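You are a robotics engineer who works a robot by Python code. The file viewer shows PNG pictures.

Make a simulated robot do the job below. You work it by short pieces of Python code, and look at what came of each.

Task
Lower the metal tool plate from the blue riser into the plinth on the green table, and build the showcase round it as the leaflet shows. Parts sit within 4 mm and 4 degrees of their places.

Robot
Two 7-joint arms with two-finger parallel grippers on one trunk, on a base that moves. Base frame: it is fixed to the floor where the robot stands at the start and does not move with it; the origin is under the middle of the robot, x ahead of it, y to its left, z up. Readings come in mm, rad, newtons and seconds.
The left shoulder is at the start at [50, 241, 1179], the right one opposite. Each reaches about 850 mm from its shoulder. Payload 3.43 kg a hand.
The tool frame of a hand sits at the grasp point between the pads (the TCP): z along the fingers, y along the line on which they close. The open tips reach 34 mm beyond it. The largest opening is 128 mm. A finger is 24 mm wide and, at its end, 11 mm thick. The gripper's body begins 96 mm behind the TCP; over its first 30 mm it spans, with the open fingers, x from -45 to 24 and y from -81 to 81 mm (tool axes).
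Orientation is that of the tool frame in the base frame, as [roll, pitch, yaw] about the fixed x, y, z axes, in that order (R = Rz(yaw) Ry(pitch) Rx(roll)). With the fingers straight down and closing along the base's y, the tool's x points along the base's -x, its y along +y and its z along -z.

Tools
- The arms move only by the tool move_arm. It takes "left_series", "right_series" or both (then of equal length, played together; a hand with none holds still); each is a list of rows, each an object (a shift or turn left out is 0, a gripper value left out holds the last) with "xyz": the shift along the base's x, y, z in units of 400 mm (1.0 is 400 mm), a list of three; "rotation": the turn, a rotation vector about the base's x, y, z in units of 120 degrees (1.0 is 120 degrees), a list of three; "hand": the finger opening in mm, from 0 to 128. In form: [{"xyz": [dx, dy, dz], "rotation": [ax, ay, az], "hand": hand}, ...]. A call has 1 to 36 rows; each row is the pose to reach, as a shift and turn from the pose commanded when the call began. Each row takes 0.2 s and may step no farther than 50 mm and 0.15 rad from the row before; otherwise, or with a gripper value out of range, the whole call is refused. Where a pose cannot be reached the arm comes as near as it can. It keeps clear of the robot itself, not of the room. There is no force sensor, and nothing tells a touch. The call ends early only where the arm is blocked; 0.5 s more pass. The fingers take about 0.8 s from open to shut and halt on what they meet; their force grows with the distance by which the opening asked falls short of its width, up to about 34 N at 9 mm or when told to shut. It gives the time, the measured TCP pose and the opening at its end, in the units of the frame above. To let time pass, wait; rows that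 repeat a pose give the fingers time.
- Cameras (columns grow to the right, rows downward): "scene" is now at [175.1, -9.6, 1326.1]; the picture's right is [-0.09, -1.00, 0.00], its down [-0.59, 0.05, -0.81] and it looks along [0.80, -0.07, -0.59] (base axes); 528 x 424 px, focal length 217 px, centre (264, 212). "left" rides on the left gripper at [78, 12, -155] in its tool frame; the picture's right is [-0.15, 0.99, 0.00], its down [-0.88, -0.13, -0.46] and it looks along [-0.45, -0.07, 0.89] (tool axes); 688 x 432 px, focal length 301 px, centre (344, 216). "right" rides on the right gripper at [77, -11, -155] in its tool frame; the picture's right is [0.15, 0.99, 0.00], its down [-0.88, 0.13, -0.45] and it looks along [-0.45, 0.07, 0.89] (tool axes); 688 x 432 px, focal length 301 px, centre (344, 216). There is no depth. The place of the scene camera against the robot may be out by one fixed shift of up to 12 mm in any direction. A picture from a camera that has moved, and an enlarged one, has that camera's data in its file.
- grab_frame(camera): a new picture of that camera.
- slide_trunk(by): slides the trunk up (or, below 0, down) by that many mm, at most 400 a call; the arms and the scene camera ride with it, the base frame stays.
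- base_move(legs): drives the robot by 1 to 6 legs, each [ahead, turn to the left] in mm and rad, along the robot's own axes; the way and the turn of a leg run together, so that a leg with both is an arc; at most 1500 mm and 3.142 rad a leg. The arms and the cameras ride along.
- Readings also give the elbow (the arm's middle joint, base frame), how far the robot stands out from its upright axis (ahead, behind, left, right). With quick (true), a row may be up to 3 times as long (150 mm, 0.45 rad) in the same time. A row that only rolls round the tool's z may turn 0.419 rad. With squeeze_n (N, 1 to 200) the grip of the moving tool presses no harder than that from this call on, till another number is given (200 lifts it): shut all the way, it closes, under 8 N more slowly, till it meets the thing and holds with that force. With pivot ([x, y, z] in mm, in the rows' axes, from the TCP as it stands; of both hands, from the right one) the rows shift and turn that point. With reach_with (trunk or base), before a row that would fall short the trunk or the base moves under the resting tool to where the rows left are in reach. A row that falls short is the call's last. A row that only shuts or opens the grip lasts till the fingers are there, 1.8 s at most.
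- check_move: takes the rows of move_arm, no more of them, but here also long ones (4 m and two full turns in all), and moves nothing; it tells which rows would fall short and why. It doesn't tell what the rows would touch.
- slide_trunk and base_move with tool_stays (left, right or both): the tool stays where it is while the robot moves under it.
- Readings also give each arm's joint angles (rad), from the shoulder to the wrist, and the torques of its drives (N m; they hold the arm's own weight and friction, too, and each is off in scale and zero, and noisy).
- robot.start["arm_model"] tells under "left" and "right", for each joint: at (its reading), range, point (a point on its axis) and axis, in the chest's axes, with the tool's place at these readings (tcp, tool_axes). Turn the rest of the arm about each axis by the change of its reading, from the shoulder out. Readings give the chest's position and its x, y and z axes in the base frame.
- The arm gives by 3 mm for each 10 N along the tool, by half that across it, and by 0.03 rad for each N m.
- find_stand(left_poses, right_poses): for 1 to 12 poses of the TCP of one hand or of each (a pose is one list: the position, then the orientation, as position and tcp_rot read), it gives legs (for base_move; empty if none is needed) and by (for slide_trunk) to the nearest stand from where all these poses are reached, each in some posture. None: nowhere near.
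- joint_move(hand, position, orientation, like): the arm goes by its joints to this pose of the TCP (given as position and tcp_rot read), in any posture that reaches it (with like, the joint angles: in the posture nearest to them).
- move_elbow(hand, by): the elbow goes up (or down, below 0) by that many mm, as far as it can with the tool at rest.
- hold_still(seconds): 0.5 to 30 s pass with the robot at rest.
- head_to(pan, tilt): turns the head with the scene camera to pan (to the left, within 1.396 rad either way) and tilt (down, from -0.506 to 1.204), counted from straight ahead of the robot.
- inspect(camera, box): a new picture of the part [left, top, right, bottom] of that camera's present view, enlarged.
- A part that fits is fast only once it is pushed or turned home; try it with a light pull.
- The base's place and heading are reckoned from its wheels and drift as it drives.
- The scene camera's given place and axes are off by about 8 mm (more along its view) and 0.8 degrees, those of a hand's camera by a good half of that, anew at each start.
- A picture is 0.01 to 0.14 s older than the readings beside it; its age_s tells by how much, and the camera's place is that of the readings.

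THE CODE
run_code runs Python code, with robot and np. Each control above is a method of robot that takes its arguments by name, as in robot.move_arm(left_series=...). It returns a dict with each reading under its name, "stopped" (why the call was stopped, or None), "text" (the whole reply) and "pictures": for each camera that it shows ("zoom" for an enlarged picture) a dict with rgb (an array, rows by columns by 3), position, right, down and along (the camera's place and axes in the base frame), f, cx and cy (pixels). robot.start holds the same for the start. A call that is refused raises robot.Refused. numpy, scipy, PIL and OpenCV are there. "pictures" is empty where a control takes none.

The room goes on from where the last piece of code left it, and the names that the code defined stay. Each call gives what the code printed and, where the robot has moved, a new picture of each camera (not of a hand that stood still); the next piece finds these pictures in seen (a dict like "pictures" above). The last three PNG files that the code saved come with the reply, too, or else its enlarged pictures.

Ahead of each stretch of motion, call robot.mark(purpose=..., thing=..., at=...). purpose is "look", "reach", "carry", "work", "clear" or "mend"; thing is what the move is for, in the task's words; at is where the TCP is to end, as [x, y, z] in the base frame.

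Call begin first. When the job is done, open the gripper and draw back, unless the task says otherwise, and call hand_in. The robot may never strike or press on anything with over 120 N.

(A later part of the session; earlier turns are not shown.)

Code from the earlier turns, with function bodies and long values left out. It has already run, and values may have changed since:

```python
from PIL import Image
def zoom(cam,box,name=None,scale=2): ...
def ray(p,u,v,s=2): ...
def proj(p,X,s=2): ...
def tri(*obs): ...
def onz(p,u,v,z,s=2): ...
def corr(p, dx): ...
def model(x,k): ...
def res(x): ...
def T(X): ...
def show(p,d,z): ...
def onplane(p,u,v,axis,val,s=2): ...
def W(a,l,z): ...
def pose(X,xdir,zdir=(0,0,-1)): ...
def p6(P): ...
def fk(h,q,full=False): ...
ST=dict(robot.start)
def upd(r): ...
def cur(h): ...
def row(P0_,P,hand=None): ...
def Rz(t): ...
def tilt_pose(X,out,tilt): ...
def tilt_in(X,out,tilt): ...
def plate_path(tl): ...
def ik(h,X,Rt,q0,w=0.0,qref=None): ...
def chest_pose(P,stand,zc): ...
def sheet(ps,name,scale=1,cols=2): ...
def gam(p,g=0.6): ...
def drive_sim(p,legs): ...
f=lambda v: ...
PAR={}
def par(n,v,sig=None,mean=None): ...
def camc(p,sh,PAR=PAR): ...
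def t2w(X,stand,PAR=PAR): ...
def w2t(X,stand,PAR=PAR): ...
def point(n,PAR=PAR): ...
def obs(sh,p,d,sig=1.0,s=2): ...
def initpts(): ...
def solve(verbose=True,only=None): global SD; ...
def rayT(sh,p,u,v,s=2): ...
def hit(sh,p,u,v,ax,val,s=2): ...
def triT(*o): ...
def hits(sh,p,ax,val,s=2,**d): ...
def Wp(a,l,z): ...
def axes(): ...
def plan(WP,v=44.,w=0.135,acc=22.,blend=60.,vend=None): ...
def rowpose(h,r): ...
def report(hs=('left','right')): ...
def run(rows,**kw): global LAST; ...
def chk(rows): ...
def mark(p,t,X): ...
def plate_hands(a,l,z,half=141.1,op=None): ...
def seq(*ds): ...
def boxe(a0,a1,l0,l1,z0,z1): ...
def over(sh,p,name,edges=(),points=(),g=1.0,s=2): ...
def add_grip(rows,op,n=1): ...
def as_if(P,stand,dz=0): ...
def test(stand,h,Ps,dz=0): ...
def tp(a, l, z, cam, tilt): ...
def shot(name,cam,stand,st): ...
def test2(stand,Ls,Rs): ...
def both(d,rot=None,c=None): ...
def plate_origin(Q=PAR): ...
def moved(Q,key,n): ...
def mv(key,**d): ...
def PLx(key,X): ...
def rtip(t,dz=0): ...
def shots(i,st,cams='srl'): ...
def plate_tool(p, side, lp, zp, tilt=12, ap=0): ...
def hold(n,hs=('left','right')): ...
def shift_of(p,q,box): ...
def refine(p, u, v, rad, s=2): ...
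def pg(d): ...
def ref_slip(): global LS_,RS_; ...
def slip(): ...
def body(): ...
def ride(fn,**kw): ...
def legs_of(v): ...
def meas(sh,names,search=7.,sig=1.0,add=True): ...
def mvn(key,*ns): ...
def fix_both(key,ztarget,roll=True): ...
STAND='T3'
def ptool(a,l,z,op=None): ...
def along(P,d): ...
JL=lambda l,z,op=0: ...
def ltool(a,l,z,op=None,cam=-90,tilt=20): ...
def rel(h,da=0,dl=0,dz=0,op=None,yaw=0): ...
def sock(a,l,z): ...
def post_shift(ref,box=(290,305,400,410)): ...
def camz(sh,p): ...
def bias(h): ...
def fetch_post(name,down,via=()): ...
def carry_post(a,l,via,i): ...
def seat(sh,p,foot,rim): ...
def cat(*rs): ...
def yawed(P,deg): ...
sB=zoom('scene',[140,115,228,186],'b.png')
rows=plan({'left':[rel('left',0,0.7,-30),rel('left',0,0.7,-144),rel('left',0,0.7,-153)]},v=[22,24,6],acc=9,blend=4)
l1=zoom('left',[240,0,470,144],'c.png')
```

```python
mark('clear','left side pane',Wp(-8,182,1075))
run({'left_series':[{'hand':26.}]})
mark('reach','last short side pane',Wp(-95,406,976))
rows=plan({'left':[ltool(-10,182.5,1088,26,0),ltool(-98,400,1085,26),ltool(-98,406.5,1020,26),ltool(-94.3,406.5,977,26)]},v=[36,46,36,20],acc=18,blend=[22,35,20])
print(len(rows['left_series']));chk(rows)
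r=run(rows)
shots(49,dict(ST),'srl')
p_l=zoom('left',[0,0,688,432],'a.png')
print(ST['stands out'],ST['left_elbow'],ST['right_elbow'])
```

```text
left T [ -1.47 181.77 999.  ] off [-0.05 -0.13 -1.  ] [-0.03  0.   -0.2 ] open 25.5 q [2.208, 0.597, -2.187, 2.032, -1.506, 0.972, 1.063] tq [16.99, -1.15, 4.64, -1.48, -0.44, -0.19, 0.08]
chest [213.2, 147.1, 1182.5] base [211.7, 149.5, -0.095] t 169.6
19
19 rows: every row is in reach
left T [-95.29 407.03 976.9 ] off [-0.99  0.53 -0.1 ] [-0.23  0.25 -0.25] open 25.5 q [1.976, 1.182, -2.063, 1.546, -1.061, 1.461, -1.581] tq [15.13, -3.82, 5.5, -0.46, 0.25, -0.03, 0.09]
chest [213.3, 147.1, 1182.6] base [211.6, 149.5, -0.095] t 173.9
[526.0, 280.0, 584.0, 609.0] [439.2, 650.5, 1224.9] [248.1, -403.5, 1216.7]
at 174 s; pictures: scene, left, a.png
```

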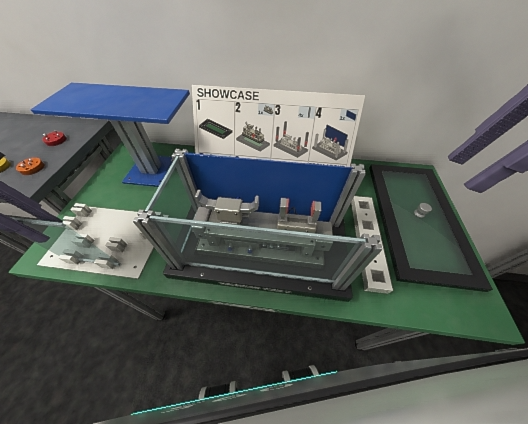

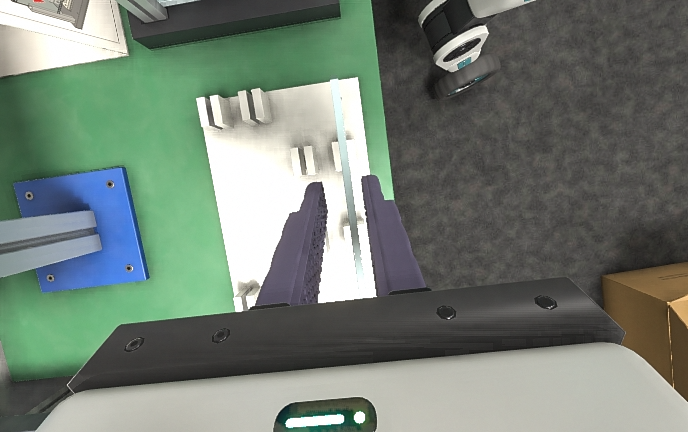

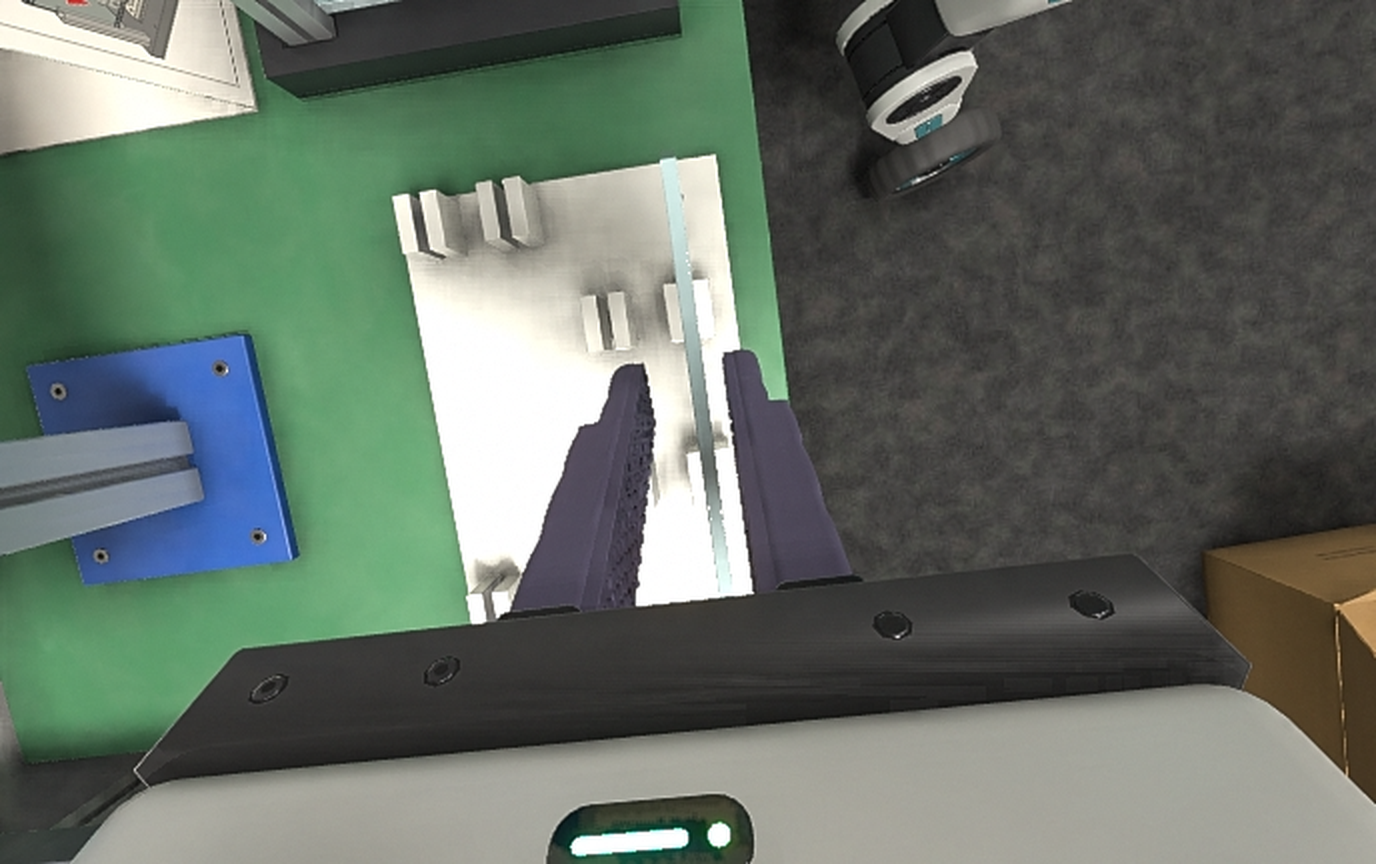

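```python
bx,by,bh=ST['robot x, y, heading'];B=w2t(np.array([bx,by,0]),STAND);hd=bh-PAR[STAND][2];print(B,np.degrees(hd))
Image.fromarray(robot.start['pictures']['scene']['rgb']).resize((1056,848)).save('a.png')
ps=robot.grab_frame(camera='scene')['pictures']['scene']
hits('s49',ps,'z',0,footL=(330,637),footR=(712,692))
for H in (-4,-8,-12):
    st=(B[0],B[1],np.radians(H))
    Rs=[tp(-60,-440,1100,45,15),tp(152,-427,960,0,10)]
    Ls=[ltool(-60,100,1208,None,-30),ltool(-2,-182,1200,None,0),ltool(-2,-182,1100,None,0),ltool(-2,-182,1000,None,0),ltool(-8,-182,1090,None,0)]
    print(H,'pane',test2(st,Ls,Rs))
    for T in (0,10):
        Ls=[ltool(-100,300,1150,None,-45)]
        Rs=[tp(-60,-440,1100,45,15),tp(152,-427,960,0,T),tp(152,-427,852,0,T),tp(140,-427,1080,0,T),tp(60,-300,1100,45,T),tp(0,0,1090,90,T),tp(0,0,1065,90,T),tp(0,-20,1150,90,T)]
        print(H,T,'lid',test2(st,Ls,Rs))
```

```text
[-417.11  -70.64    0.  ] 16.464293178133776
   footL [-81.8  528.72   0.  ]
   footR [ -80.25 -495.22    0.  ]
-4 pane every row is in reach
-4 0 lid every row is in reach
-4 10 lid every row is in reach
-8 pane every row is in reach
-8 0 lid every row is in reach
-8 10 lid every row is in reach
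-12 pane every row is in reach
-12 0 lid right hand would fall short: row 6 (row 6: the arm would meet the robot's body; short by 7.0 mm and 0.017 rad; another posture of the arm reaches the 
-12 10 lid every row is in reach
at 174 s; pictures: scene, a.png
```

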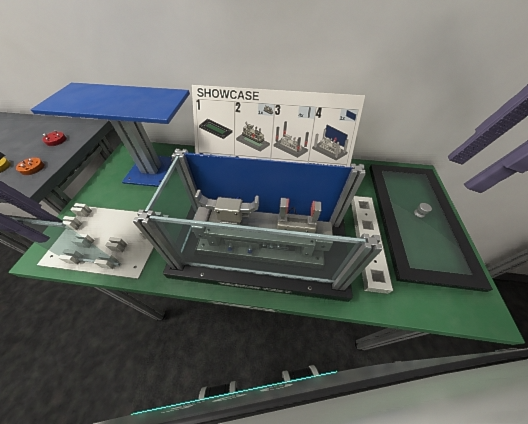

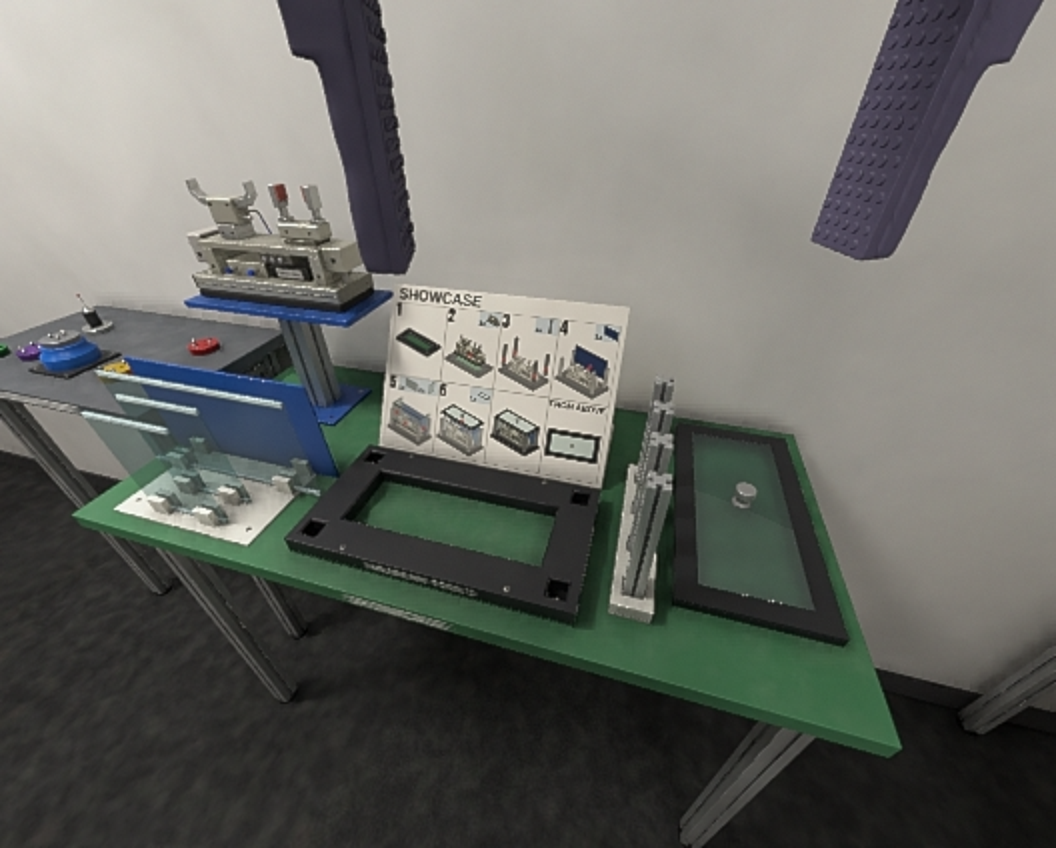

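```python
r=run({'left_series':[{'hand':0.},{'hand':0.},{'hand':0.}]})
TCPpick=w2t(cur('left')[0],STAND)
assert 2.5<ST['left_gripper_width']<6.5
off=TCPpick[1]-405.3
TURN=np.radians(-22.5)
tg=np.array([-off,-182,0]);pre=B+Rz(-TURN)@(tg-B);print(pre)
mark('carry','right side pane',Wp(-off,-182,1002))
rows=plan({'left':[ltool(-94.3,406.5,1035),ltool(-80,360,1210),ltool(-20,130,1216,None,-15),ltool(pre[0],pre[1],1210,None,22.8)]},v=[24,42,44,36],acc=14,blend=[25,45,50])
print(len(rows['left_series']));chk(rows)
r=run(rows)
```

```text
left T [-95.23 407.16 977.  ] off [-0.93  0.66  0.  ] [-0.23  0.14 -0.1 ] open 3.6 q [1.977, 1.182, -2.063, 1.546, -1.061, 1.461, -1.58] tq [14.54, -4.63, 5.26, -0.39, 0.32, 0.0, -0.02]
chest [213.3, 147.1, 1182.6] base [211.6, 149.5, -0.095] t 175.1
[  9.15 -14.61   0.  ]
24
24 rows: every row is in reach
left T [  10.45  -14.56 1209.2 ] off [ 1.3   0.05 -0.8 ] [ 0.1  -0.02 -0.35] open 3.6 q [2.66, -0.115, -2.058, 1.368, -0.712, 1.333, 1.265] tq [13.07, 8.45, 2.03, -3.47, -0.67, -0.16, -0.02]
chest [213.4, 147.0, 1182.3] base [211.6, 149.5, -0.095] t 180.3
at 180 s; pictures: scene, left
```

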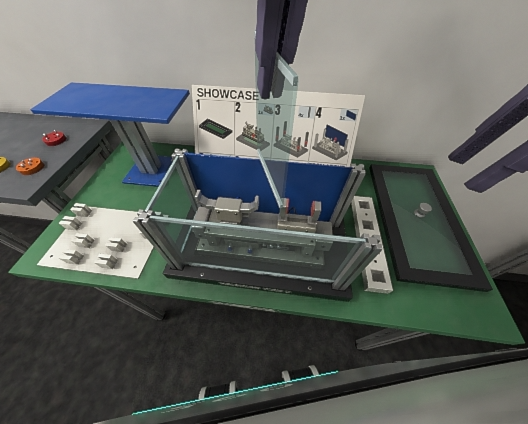

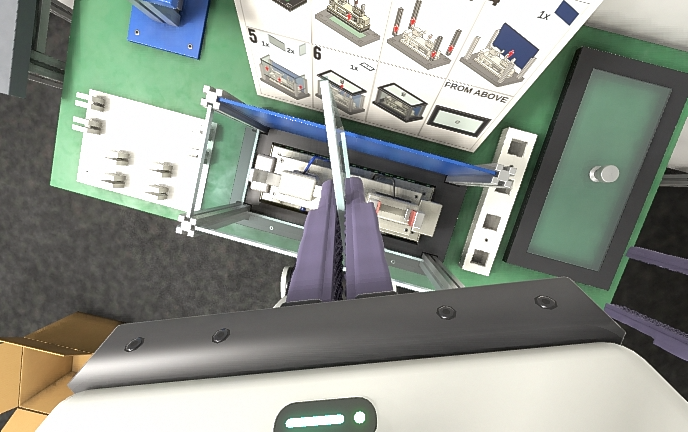

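```python
shots(50,dict(ST),'srl')
lid50=zoom('left',[480,20,688,300],'lid50.png')
r=ride(robot.base_move,legs=[[0,float(TURN)]])
par('T4',PAR['T3'],[100,100,1]);STAND='T4'
shots(51,dict(ST),'srl')
ps=zoom('scene',[0,0,528,424]);pl=zoom('left',[0,0,688,432]);pr=zoom('right',[0,0,688,432])
N=['sFL','sFR','hF','hB','kL','kR']
over('s51',ps,'a.png',points=N);over('l51',pl,'b.png',points=N);over('r51',pr,'c.png',points=N)
```

```text
left T [  -0.42 -181.04 1208.6 ] off [ 2.25  0.6  -1.4 ] [-0.19  0.   -0.45] open 3.6 q [2.66, -0.106, -2.056, 1.379, -0.714, 1.325, 1.267] tq [13.2, 7.89, 2.03, -3.8, -0.47, -0.08, -0.04]
right T [-116.21 -448.99 1120.4 ] off [ 1.21 -0.36 -4.6 ] [0.08 0.3  0.05] open 47.7 q [2.313, 1.459, -1.775, 2.035, -1.079, 1.794, -0.592] tq [5.63, -6.54, 5.13, -1.72, 0.12, -0.18, 0.05]
chest [213.8, 147.3, 1182.3] base [210.8, 149.9, -0.487] t 182.0
s51 sFL 274.8 627.5
s51 sFR 506.7 565.8
s51 hF 609.4 472.2
s51 hB 574.1 392.4
s51 kL -168.9 749.6
s51 kR 100.9 677.4
l51 sFL 414.3 521.7
l51 sFR 657.8 492.4
l51 hF 810.8 381.9
l51 hB 794.1 227.2
l51 kL 64.3 554.0
l51 kR 262.1 530.0
r51 sFL 439.4 -658.9
r51 sFR 566.3 -154.5
r51 hF 748.8 75.1
r51 hB 943.5 22.8
r51 kL 173.2 -1756.7
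r51 kR 354.2 -1032.1
at 182 s; pictures: scene, right, left, a.png, b.png, c.png
```

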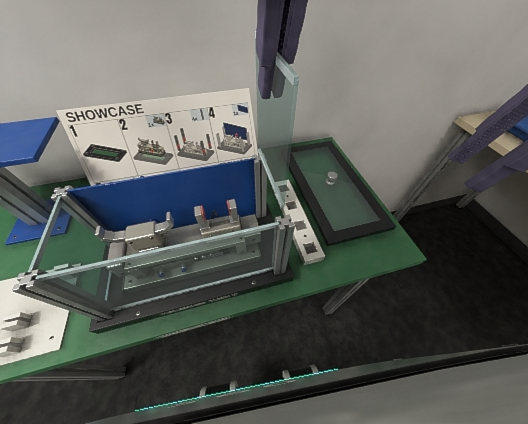

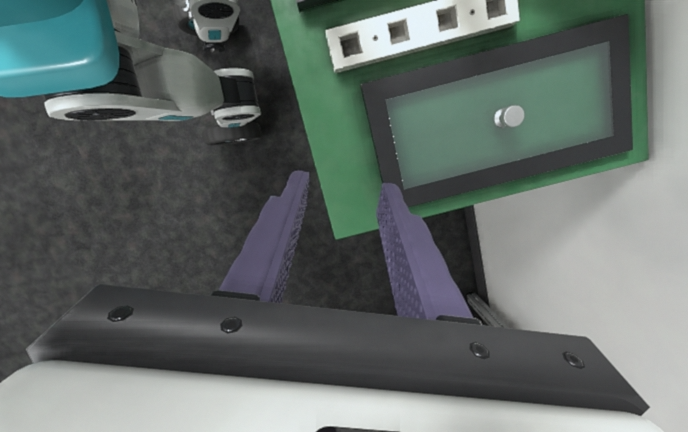

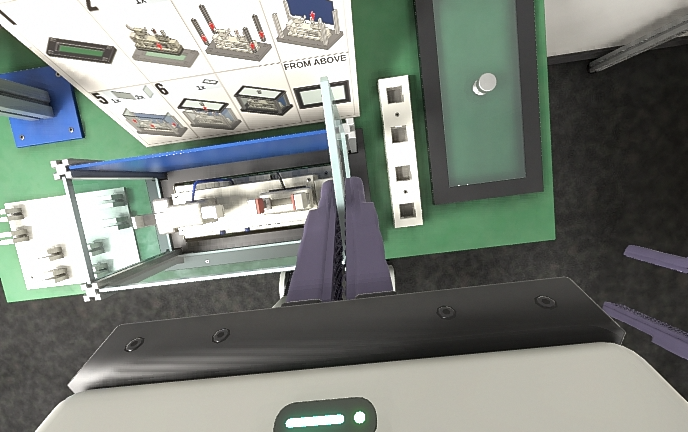

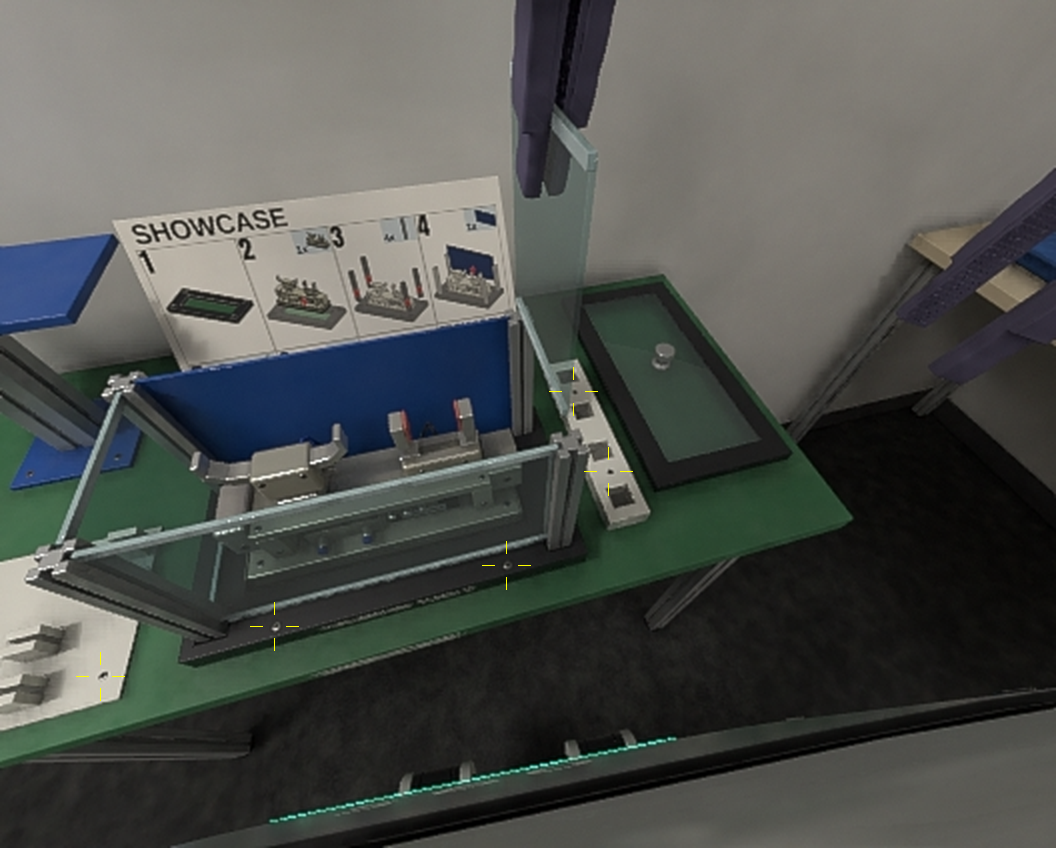

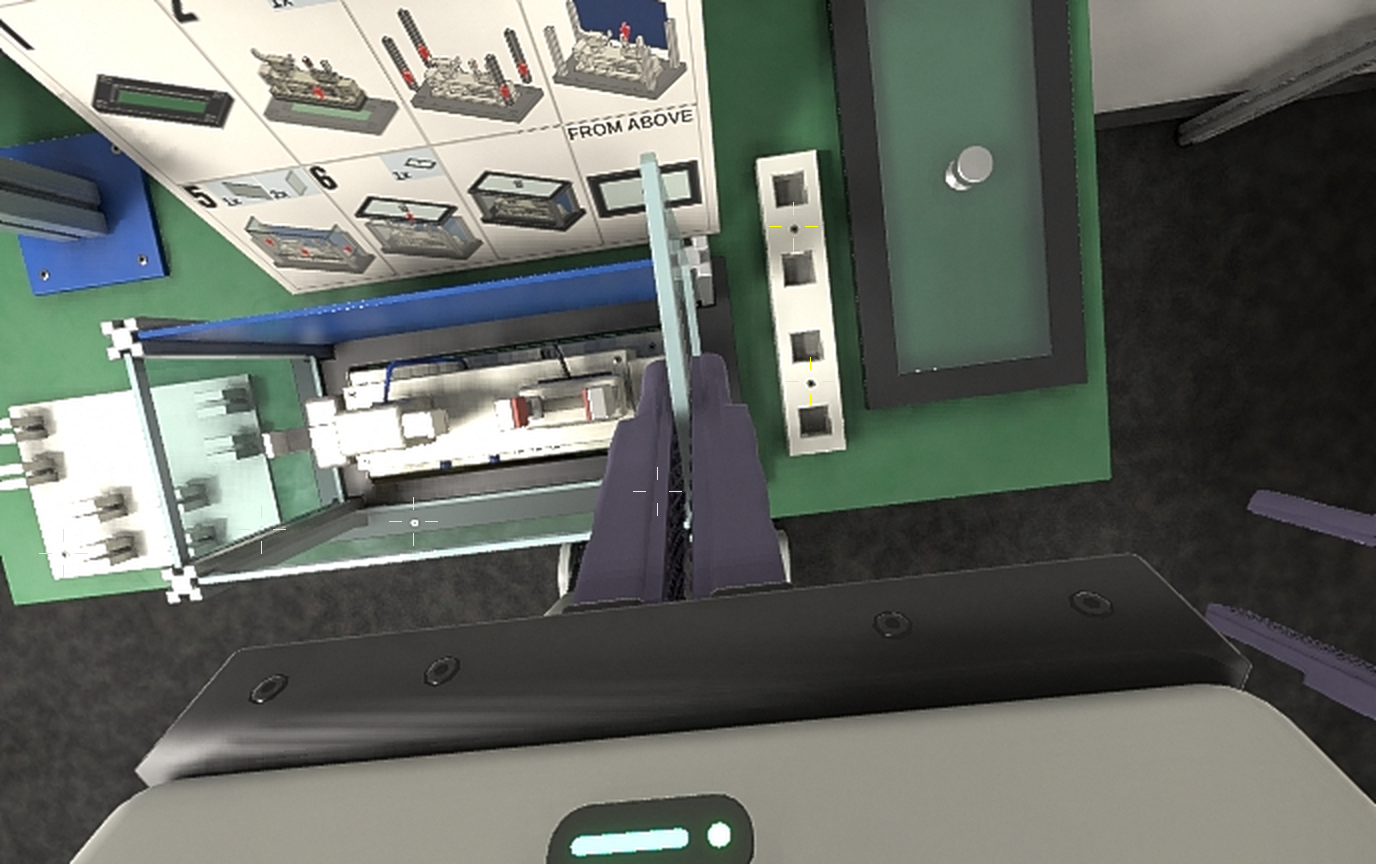

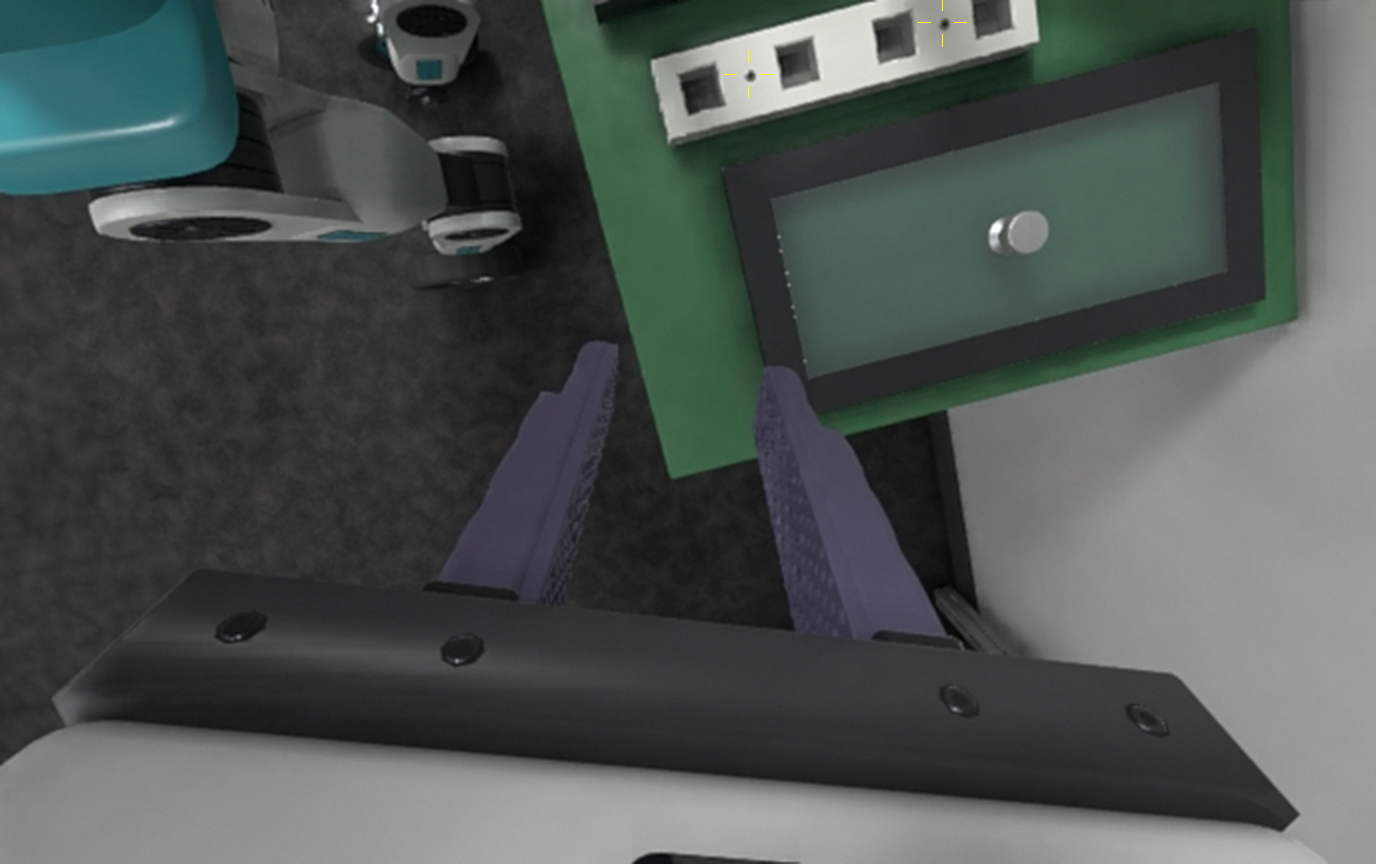

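```python
t=meas('s51',['sFL','sFR','hF','hB','kR'])+meas('l51',['sFL','hF','hB','kL'])+meas('r51',['hF','hB'])
solve(False);print(PAR['T3'],PAR['T4']);A_,L_=axes();report()
sF=zoom('scene',[240,170,328,241],'a.png')
sB=zoom('scene',[220,125,308,196],'b.png')
l1=zoom('left',[285,70,400,142+12],'c.png')
```

```text
s51 sFL shift mm [ 0.73 -1.62] score 1.06 
s51 sFR shift mm [ 0.58 -1.44] score 0.96 
s51 hF shift mm [ 0.46 -1.44] score 0.97 
s51 hB shift mm [ 0.26 -1.5 ] score 1.04 
s51 kR shift mm [ 0.86 -1.51] score 1.02 
l51 sFL shift mm [-1.33  0.04] score 1.15 
l51 hF shift mm [-1.91  0.02] score 0.96 
l51 hB shift mm [-1.81 -0.17] score 1.11 
l51 kL shift mm [-0.87 -0.33] score 1.00 
r51 hF shift mm [ 0.97 -0.73] score 1.00 
r51 hB shift mm [ 0.8  -1.07] score 1.15 
[624.88  59.42  -0.38] [624.9   58.71  -0.38]
left T [  -0.53 -180.38 1208.6 ] off [ 2.25  0.6  -1.4 ] [-0.19  0.   -0.45] open 3.6 q [2.66, -0.106, -2.056, 1.379, -0.714, 1.325, 1.267] tq [13.2, 7.89, 2.03, -3.8, -0.47, -0.08, -0.04]
right T [-116.14 -448.4  1120.4 ] off [ 1.21 -0.36 -4.6 ] [0.08 0.3  0.05] open 47.7 q [2.313, 1.459, -1.775, 2.035, -1.079, 1.794, -0.592] tq [5.63, -6.54, 5.13, -1.72, 0.12, -0.18, 0.05]
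chest [213.8, 147.3, 1182.3] base [210.8, 149.9, -0.487] t 182.0
at 182 s; pictures: a.png, b.png, c.png
```

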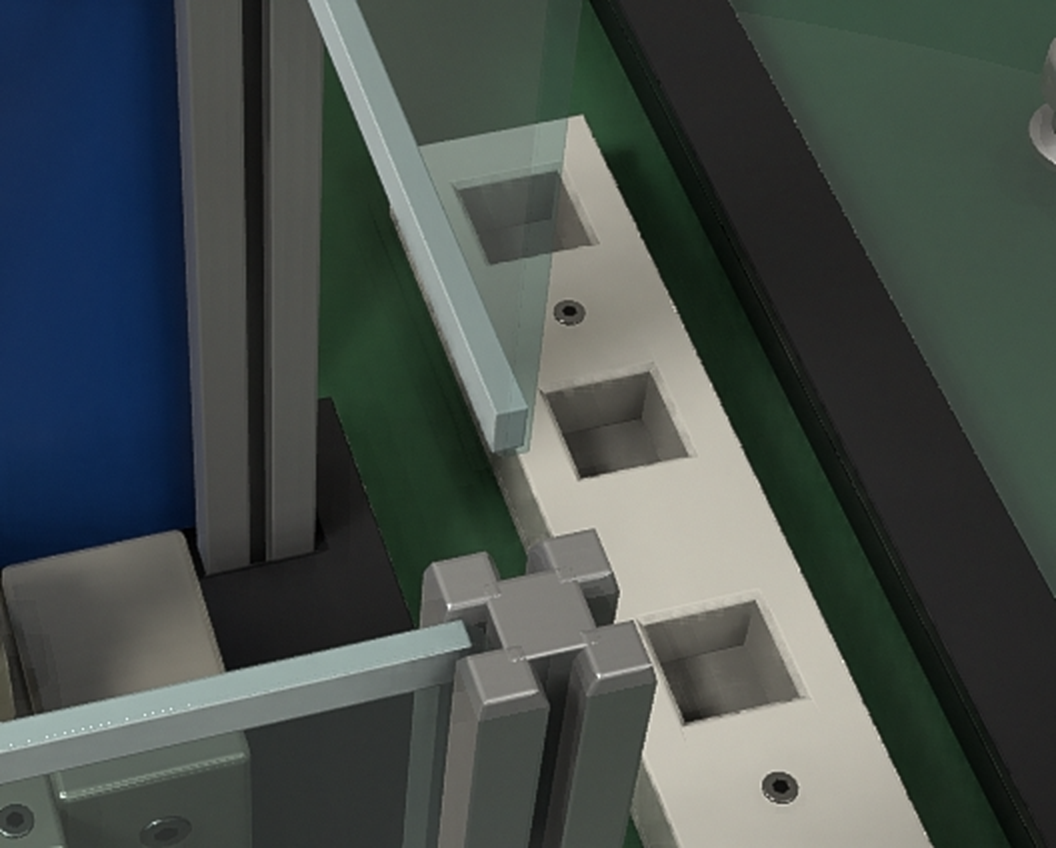

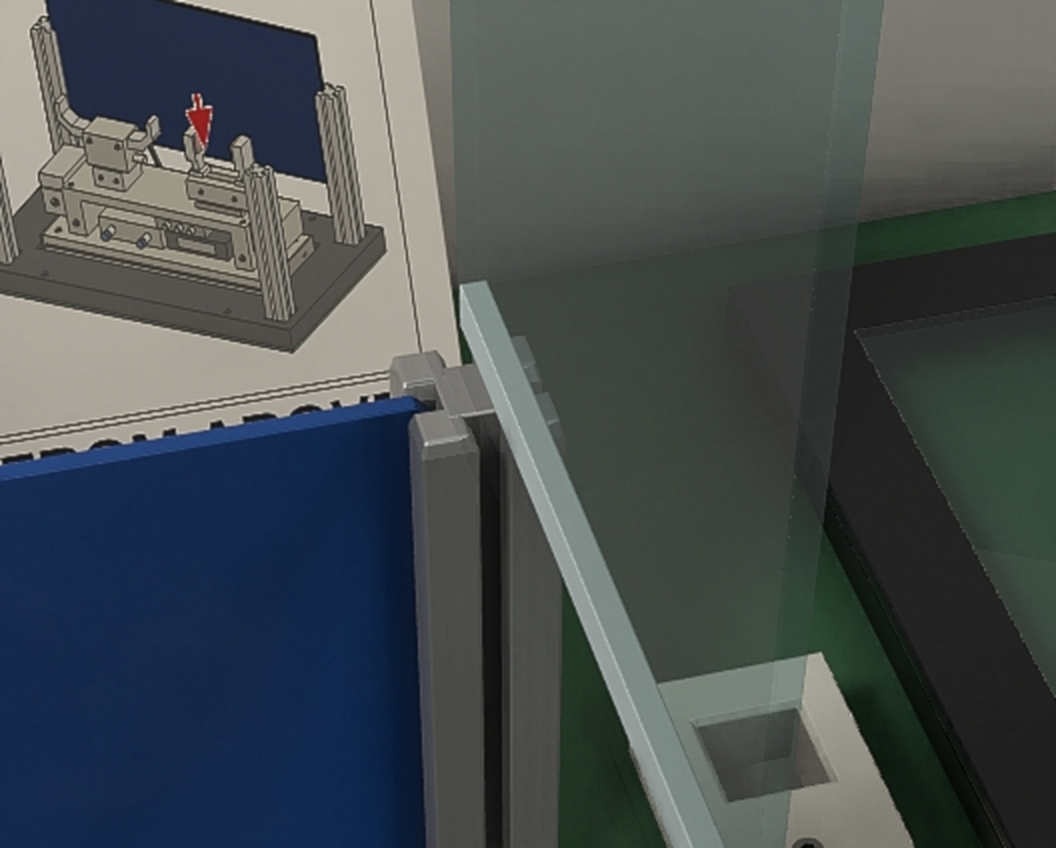

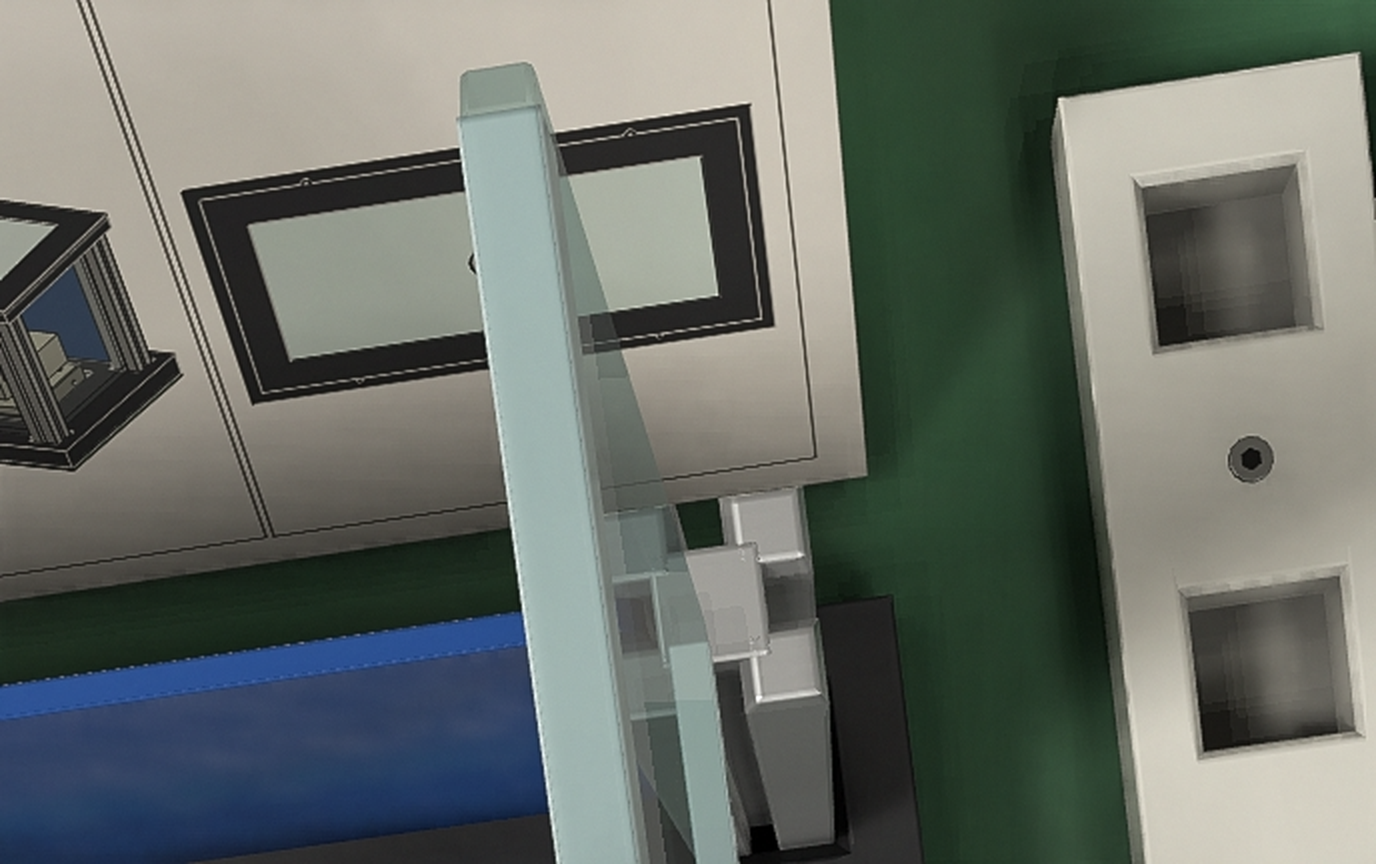

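```python
X1=triT(('l51',l1,670,647),('s51',sB,461,285));X2=triT(('l51',l1,708,642),('s51',sB,486,281));print(X1,X2)
print('core FL',triT(('l51',l1,664,668),('s51',sB,451,417)))
print('core BL',triT(('l51',l1,650,560),('s51',sB,433,370)))
zz=(X1[0][2]+X2[0][2])/2
hits('s51',sF,'z',zz,tl=(496,415),tr=(527,408))
hits('s51',sF,'z',1017,FL=(510,662),FR=(601,644),BL=(482,585),BR=(570,567))
hits('l51',l1,'z',1017,FL=(664,668),FR=(770,654),BR=(757,542))
hits('s51',sB,'z',1017,FL=(451,417),BL=(433,370))
Rm=cur('left')[1]; print('closing axis in table', Rm[:,1]@A_, Rm[:,1]@L_, Rm[2,1])
```

```text
(array([  73.39, -177.76, 1045.18]), array([0.18, 0.18])) (array([  73.35, -181.89, 1045.19]), array([0.17, 0.17]))
core FL (array([  75.3 , -175.87, 1017.52]), array([0.29, 0.29]))
core BL (array([  87.62, -175.83, 1017.89]), array([0.24, 0.24]))
   tl [ -68.93 -178.1  1045.19]
   tr [ -68.86 -182.3  1045.19]
   FL [ -88.16 -175.81 1017.  ]
   FR [ -88.56 -188.39 1017.  ]
   BL [ -75.31 -176.02 1017.  ]
   BR [ -75.55 -188.48 1017.  ]
   FL [  75.46 -175.57 1017.  ]
   FR [  75.35 -188.07 1017.  ]
   BR [  88.14 -188.19 1017.  ]
   FL [  75.81 -176.28 1017.  ]
   BL [  88.62 -176.3  1017.  ]
closing axis in table -0.0012110140427029695 -0.9999935677987147 0.0033760637118017967
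at 182 s; pictures: none, as the robot has not moved
```

```python
rows=plan({'left':[rel('left',-0.9,-1.7,-17)]},v=8,acc=5)
print(len(rows['left_series']))
r=run(rows)
shots(52,dict(ST),'sl')
sF=zoom('scene',[240,170,328,241],'a.png')
sB=zoom('scene',[220,125,308,196],'b.png')
l1=zoom('left',[285,70,400,142+12],'c.png')
```

```text
3
left T [  -1.97 -181.61 1191.9 ] off [ 1.7   1.07 -1.1 ] [-0.25 -0.05 -0.52] open 3.6 q [2.649, -0.112, -2.065, 1.419, -0.726, 1.283, 1.295] tq [13.07, 7.38, 1.92, -3.98, -0.59, -0.1, 0.02]
chest [213.5, 146.9, 1182.3] base [210.7, 149.8, -0.488] t 182.8
at 183 s; pictures: scene, left, a.png, b.png, c.png
```

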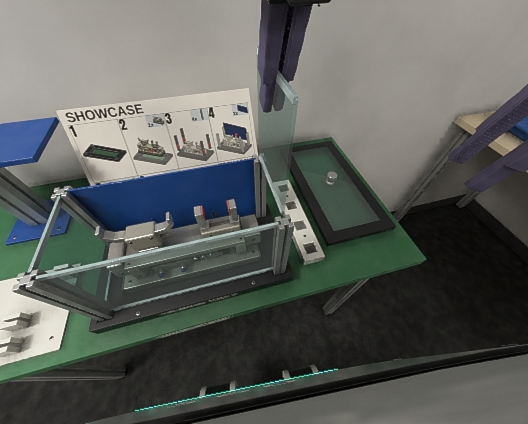

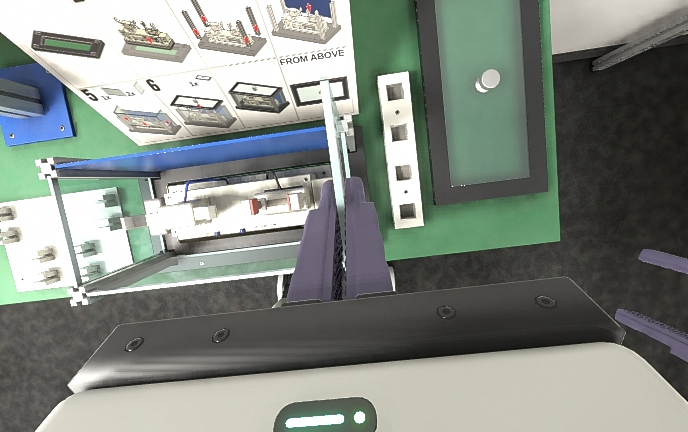

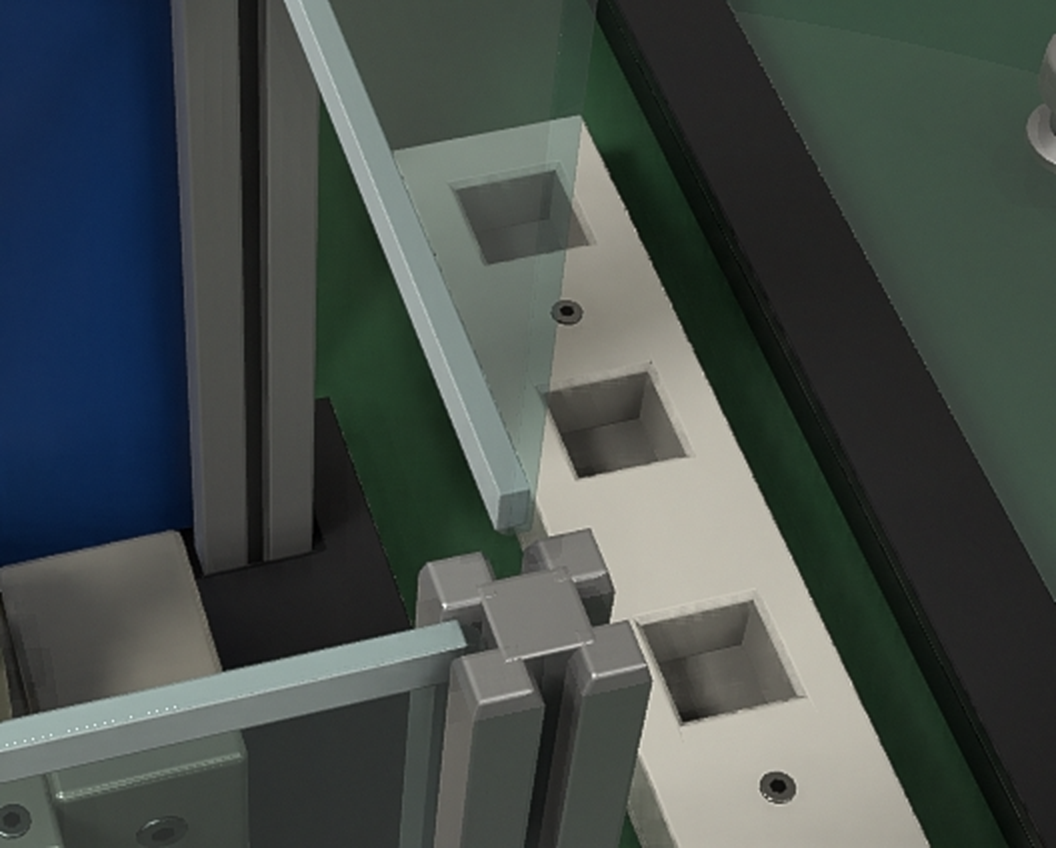

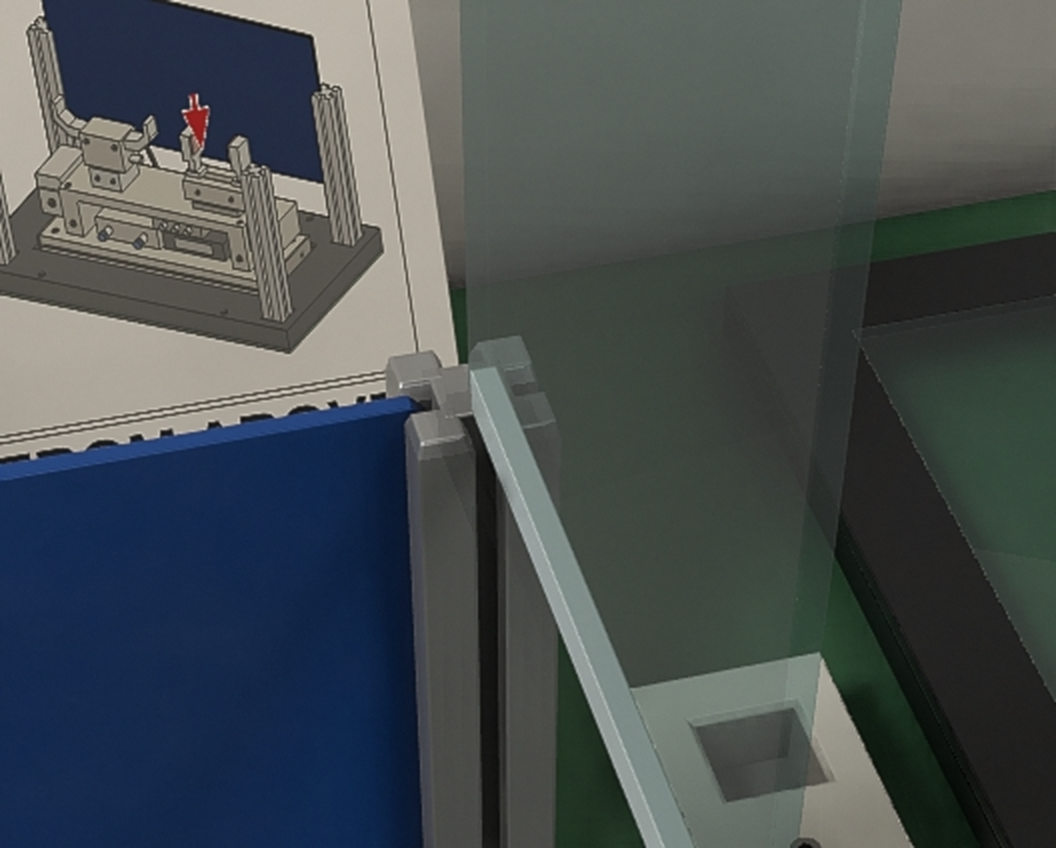

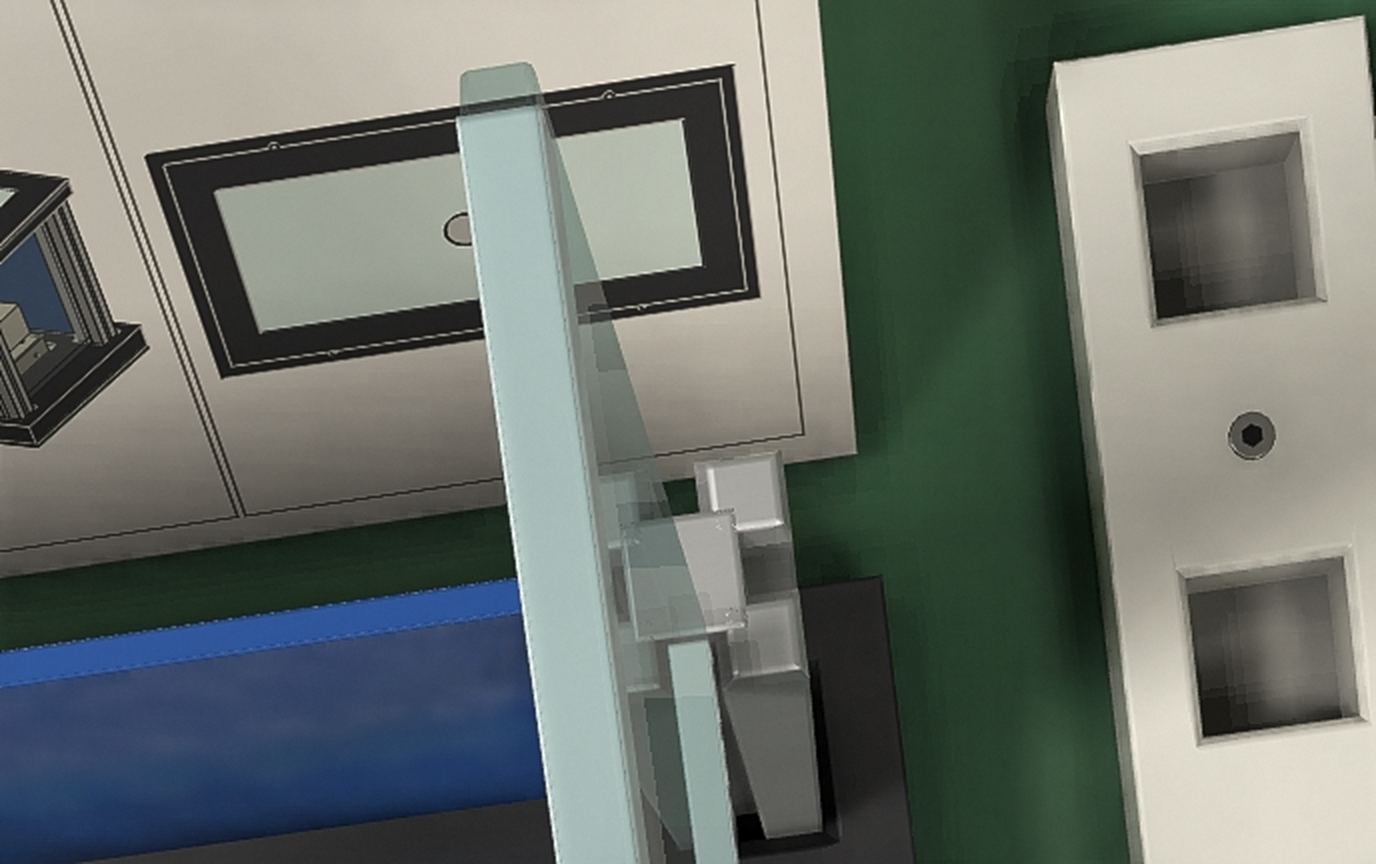

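```python
rows=plan({'left':[rel('left',-0.4,-0.4,-11),rel('left',-0.2,-0.3,-38)]},v=[4,10],acc=4,blend=3)
print(len(rows['left_series']))
r=run(rows)
sF=zoom('scene',[240,170,328,241],'a.png')
sB=zoom('scene',[220,125,308,196],'b.png')
```

```text
7
left T [  -2.29 -182.16 1155.  ] off [1.59 0.81 0.  ] [-0.19  0.   -0.33] open 3.6 q [2.623, -0.122, -2.091, 1.508, -0.761, 1.185, 1.354] tq [13.07, 7.46, 1.88, -3.73, -0.63, -0.17, 0.01]
chest [213.4, 147.0, 1182.3] base [210.7, 149.9, -0.488] t 184.7
at 185 s; pictures: scene, left, a.png, b.png
```

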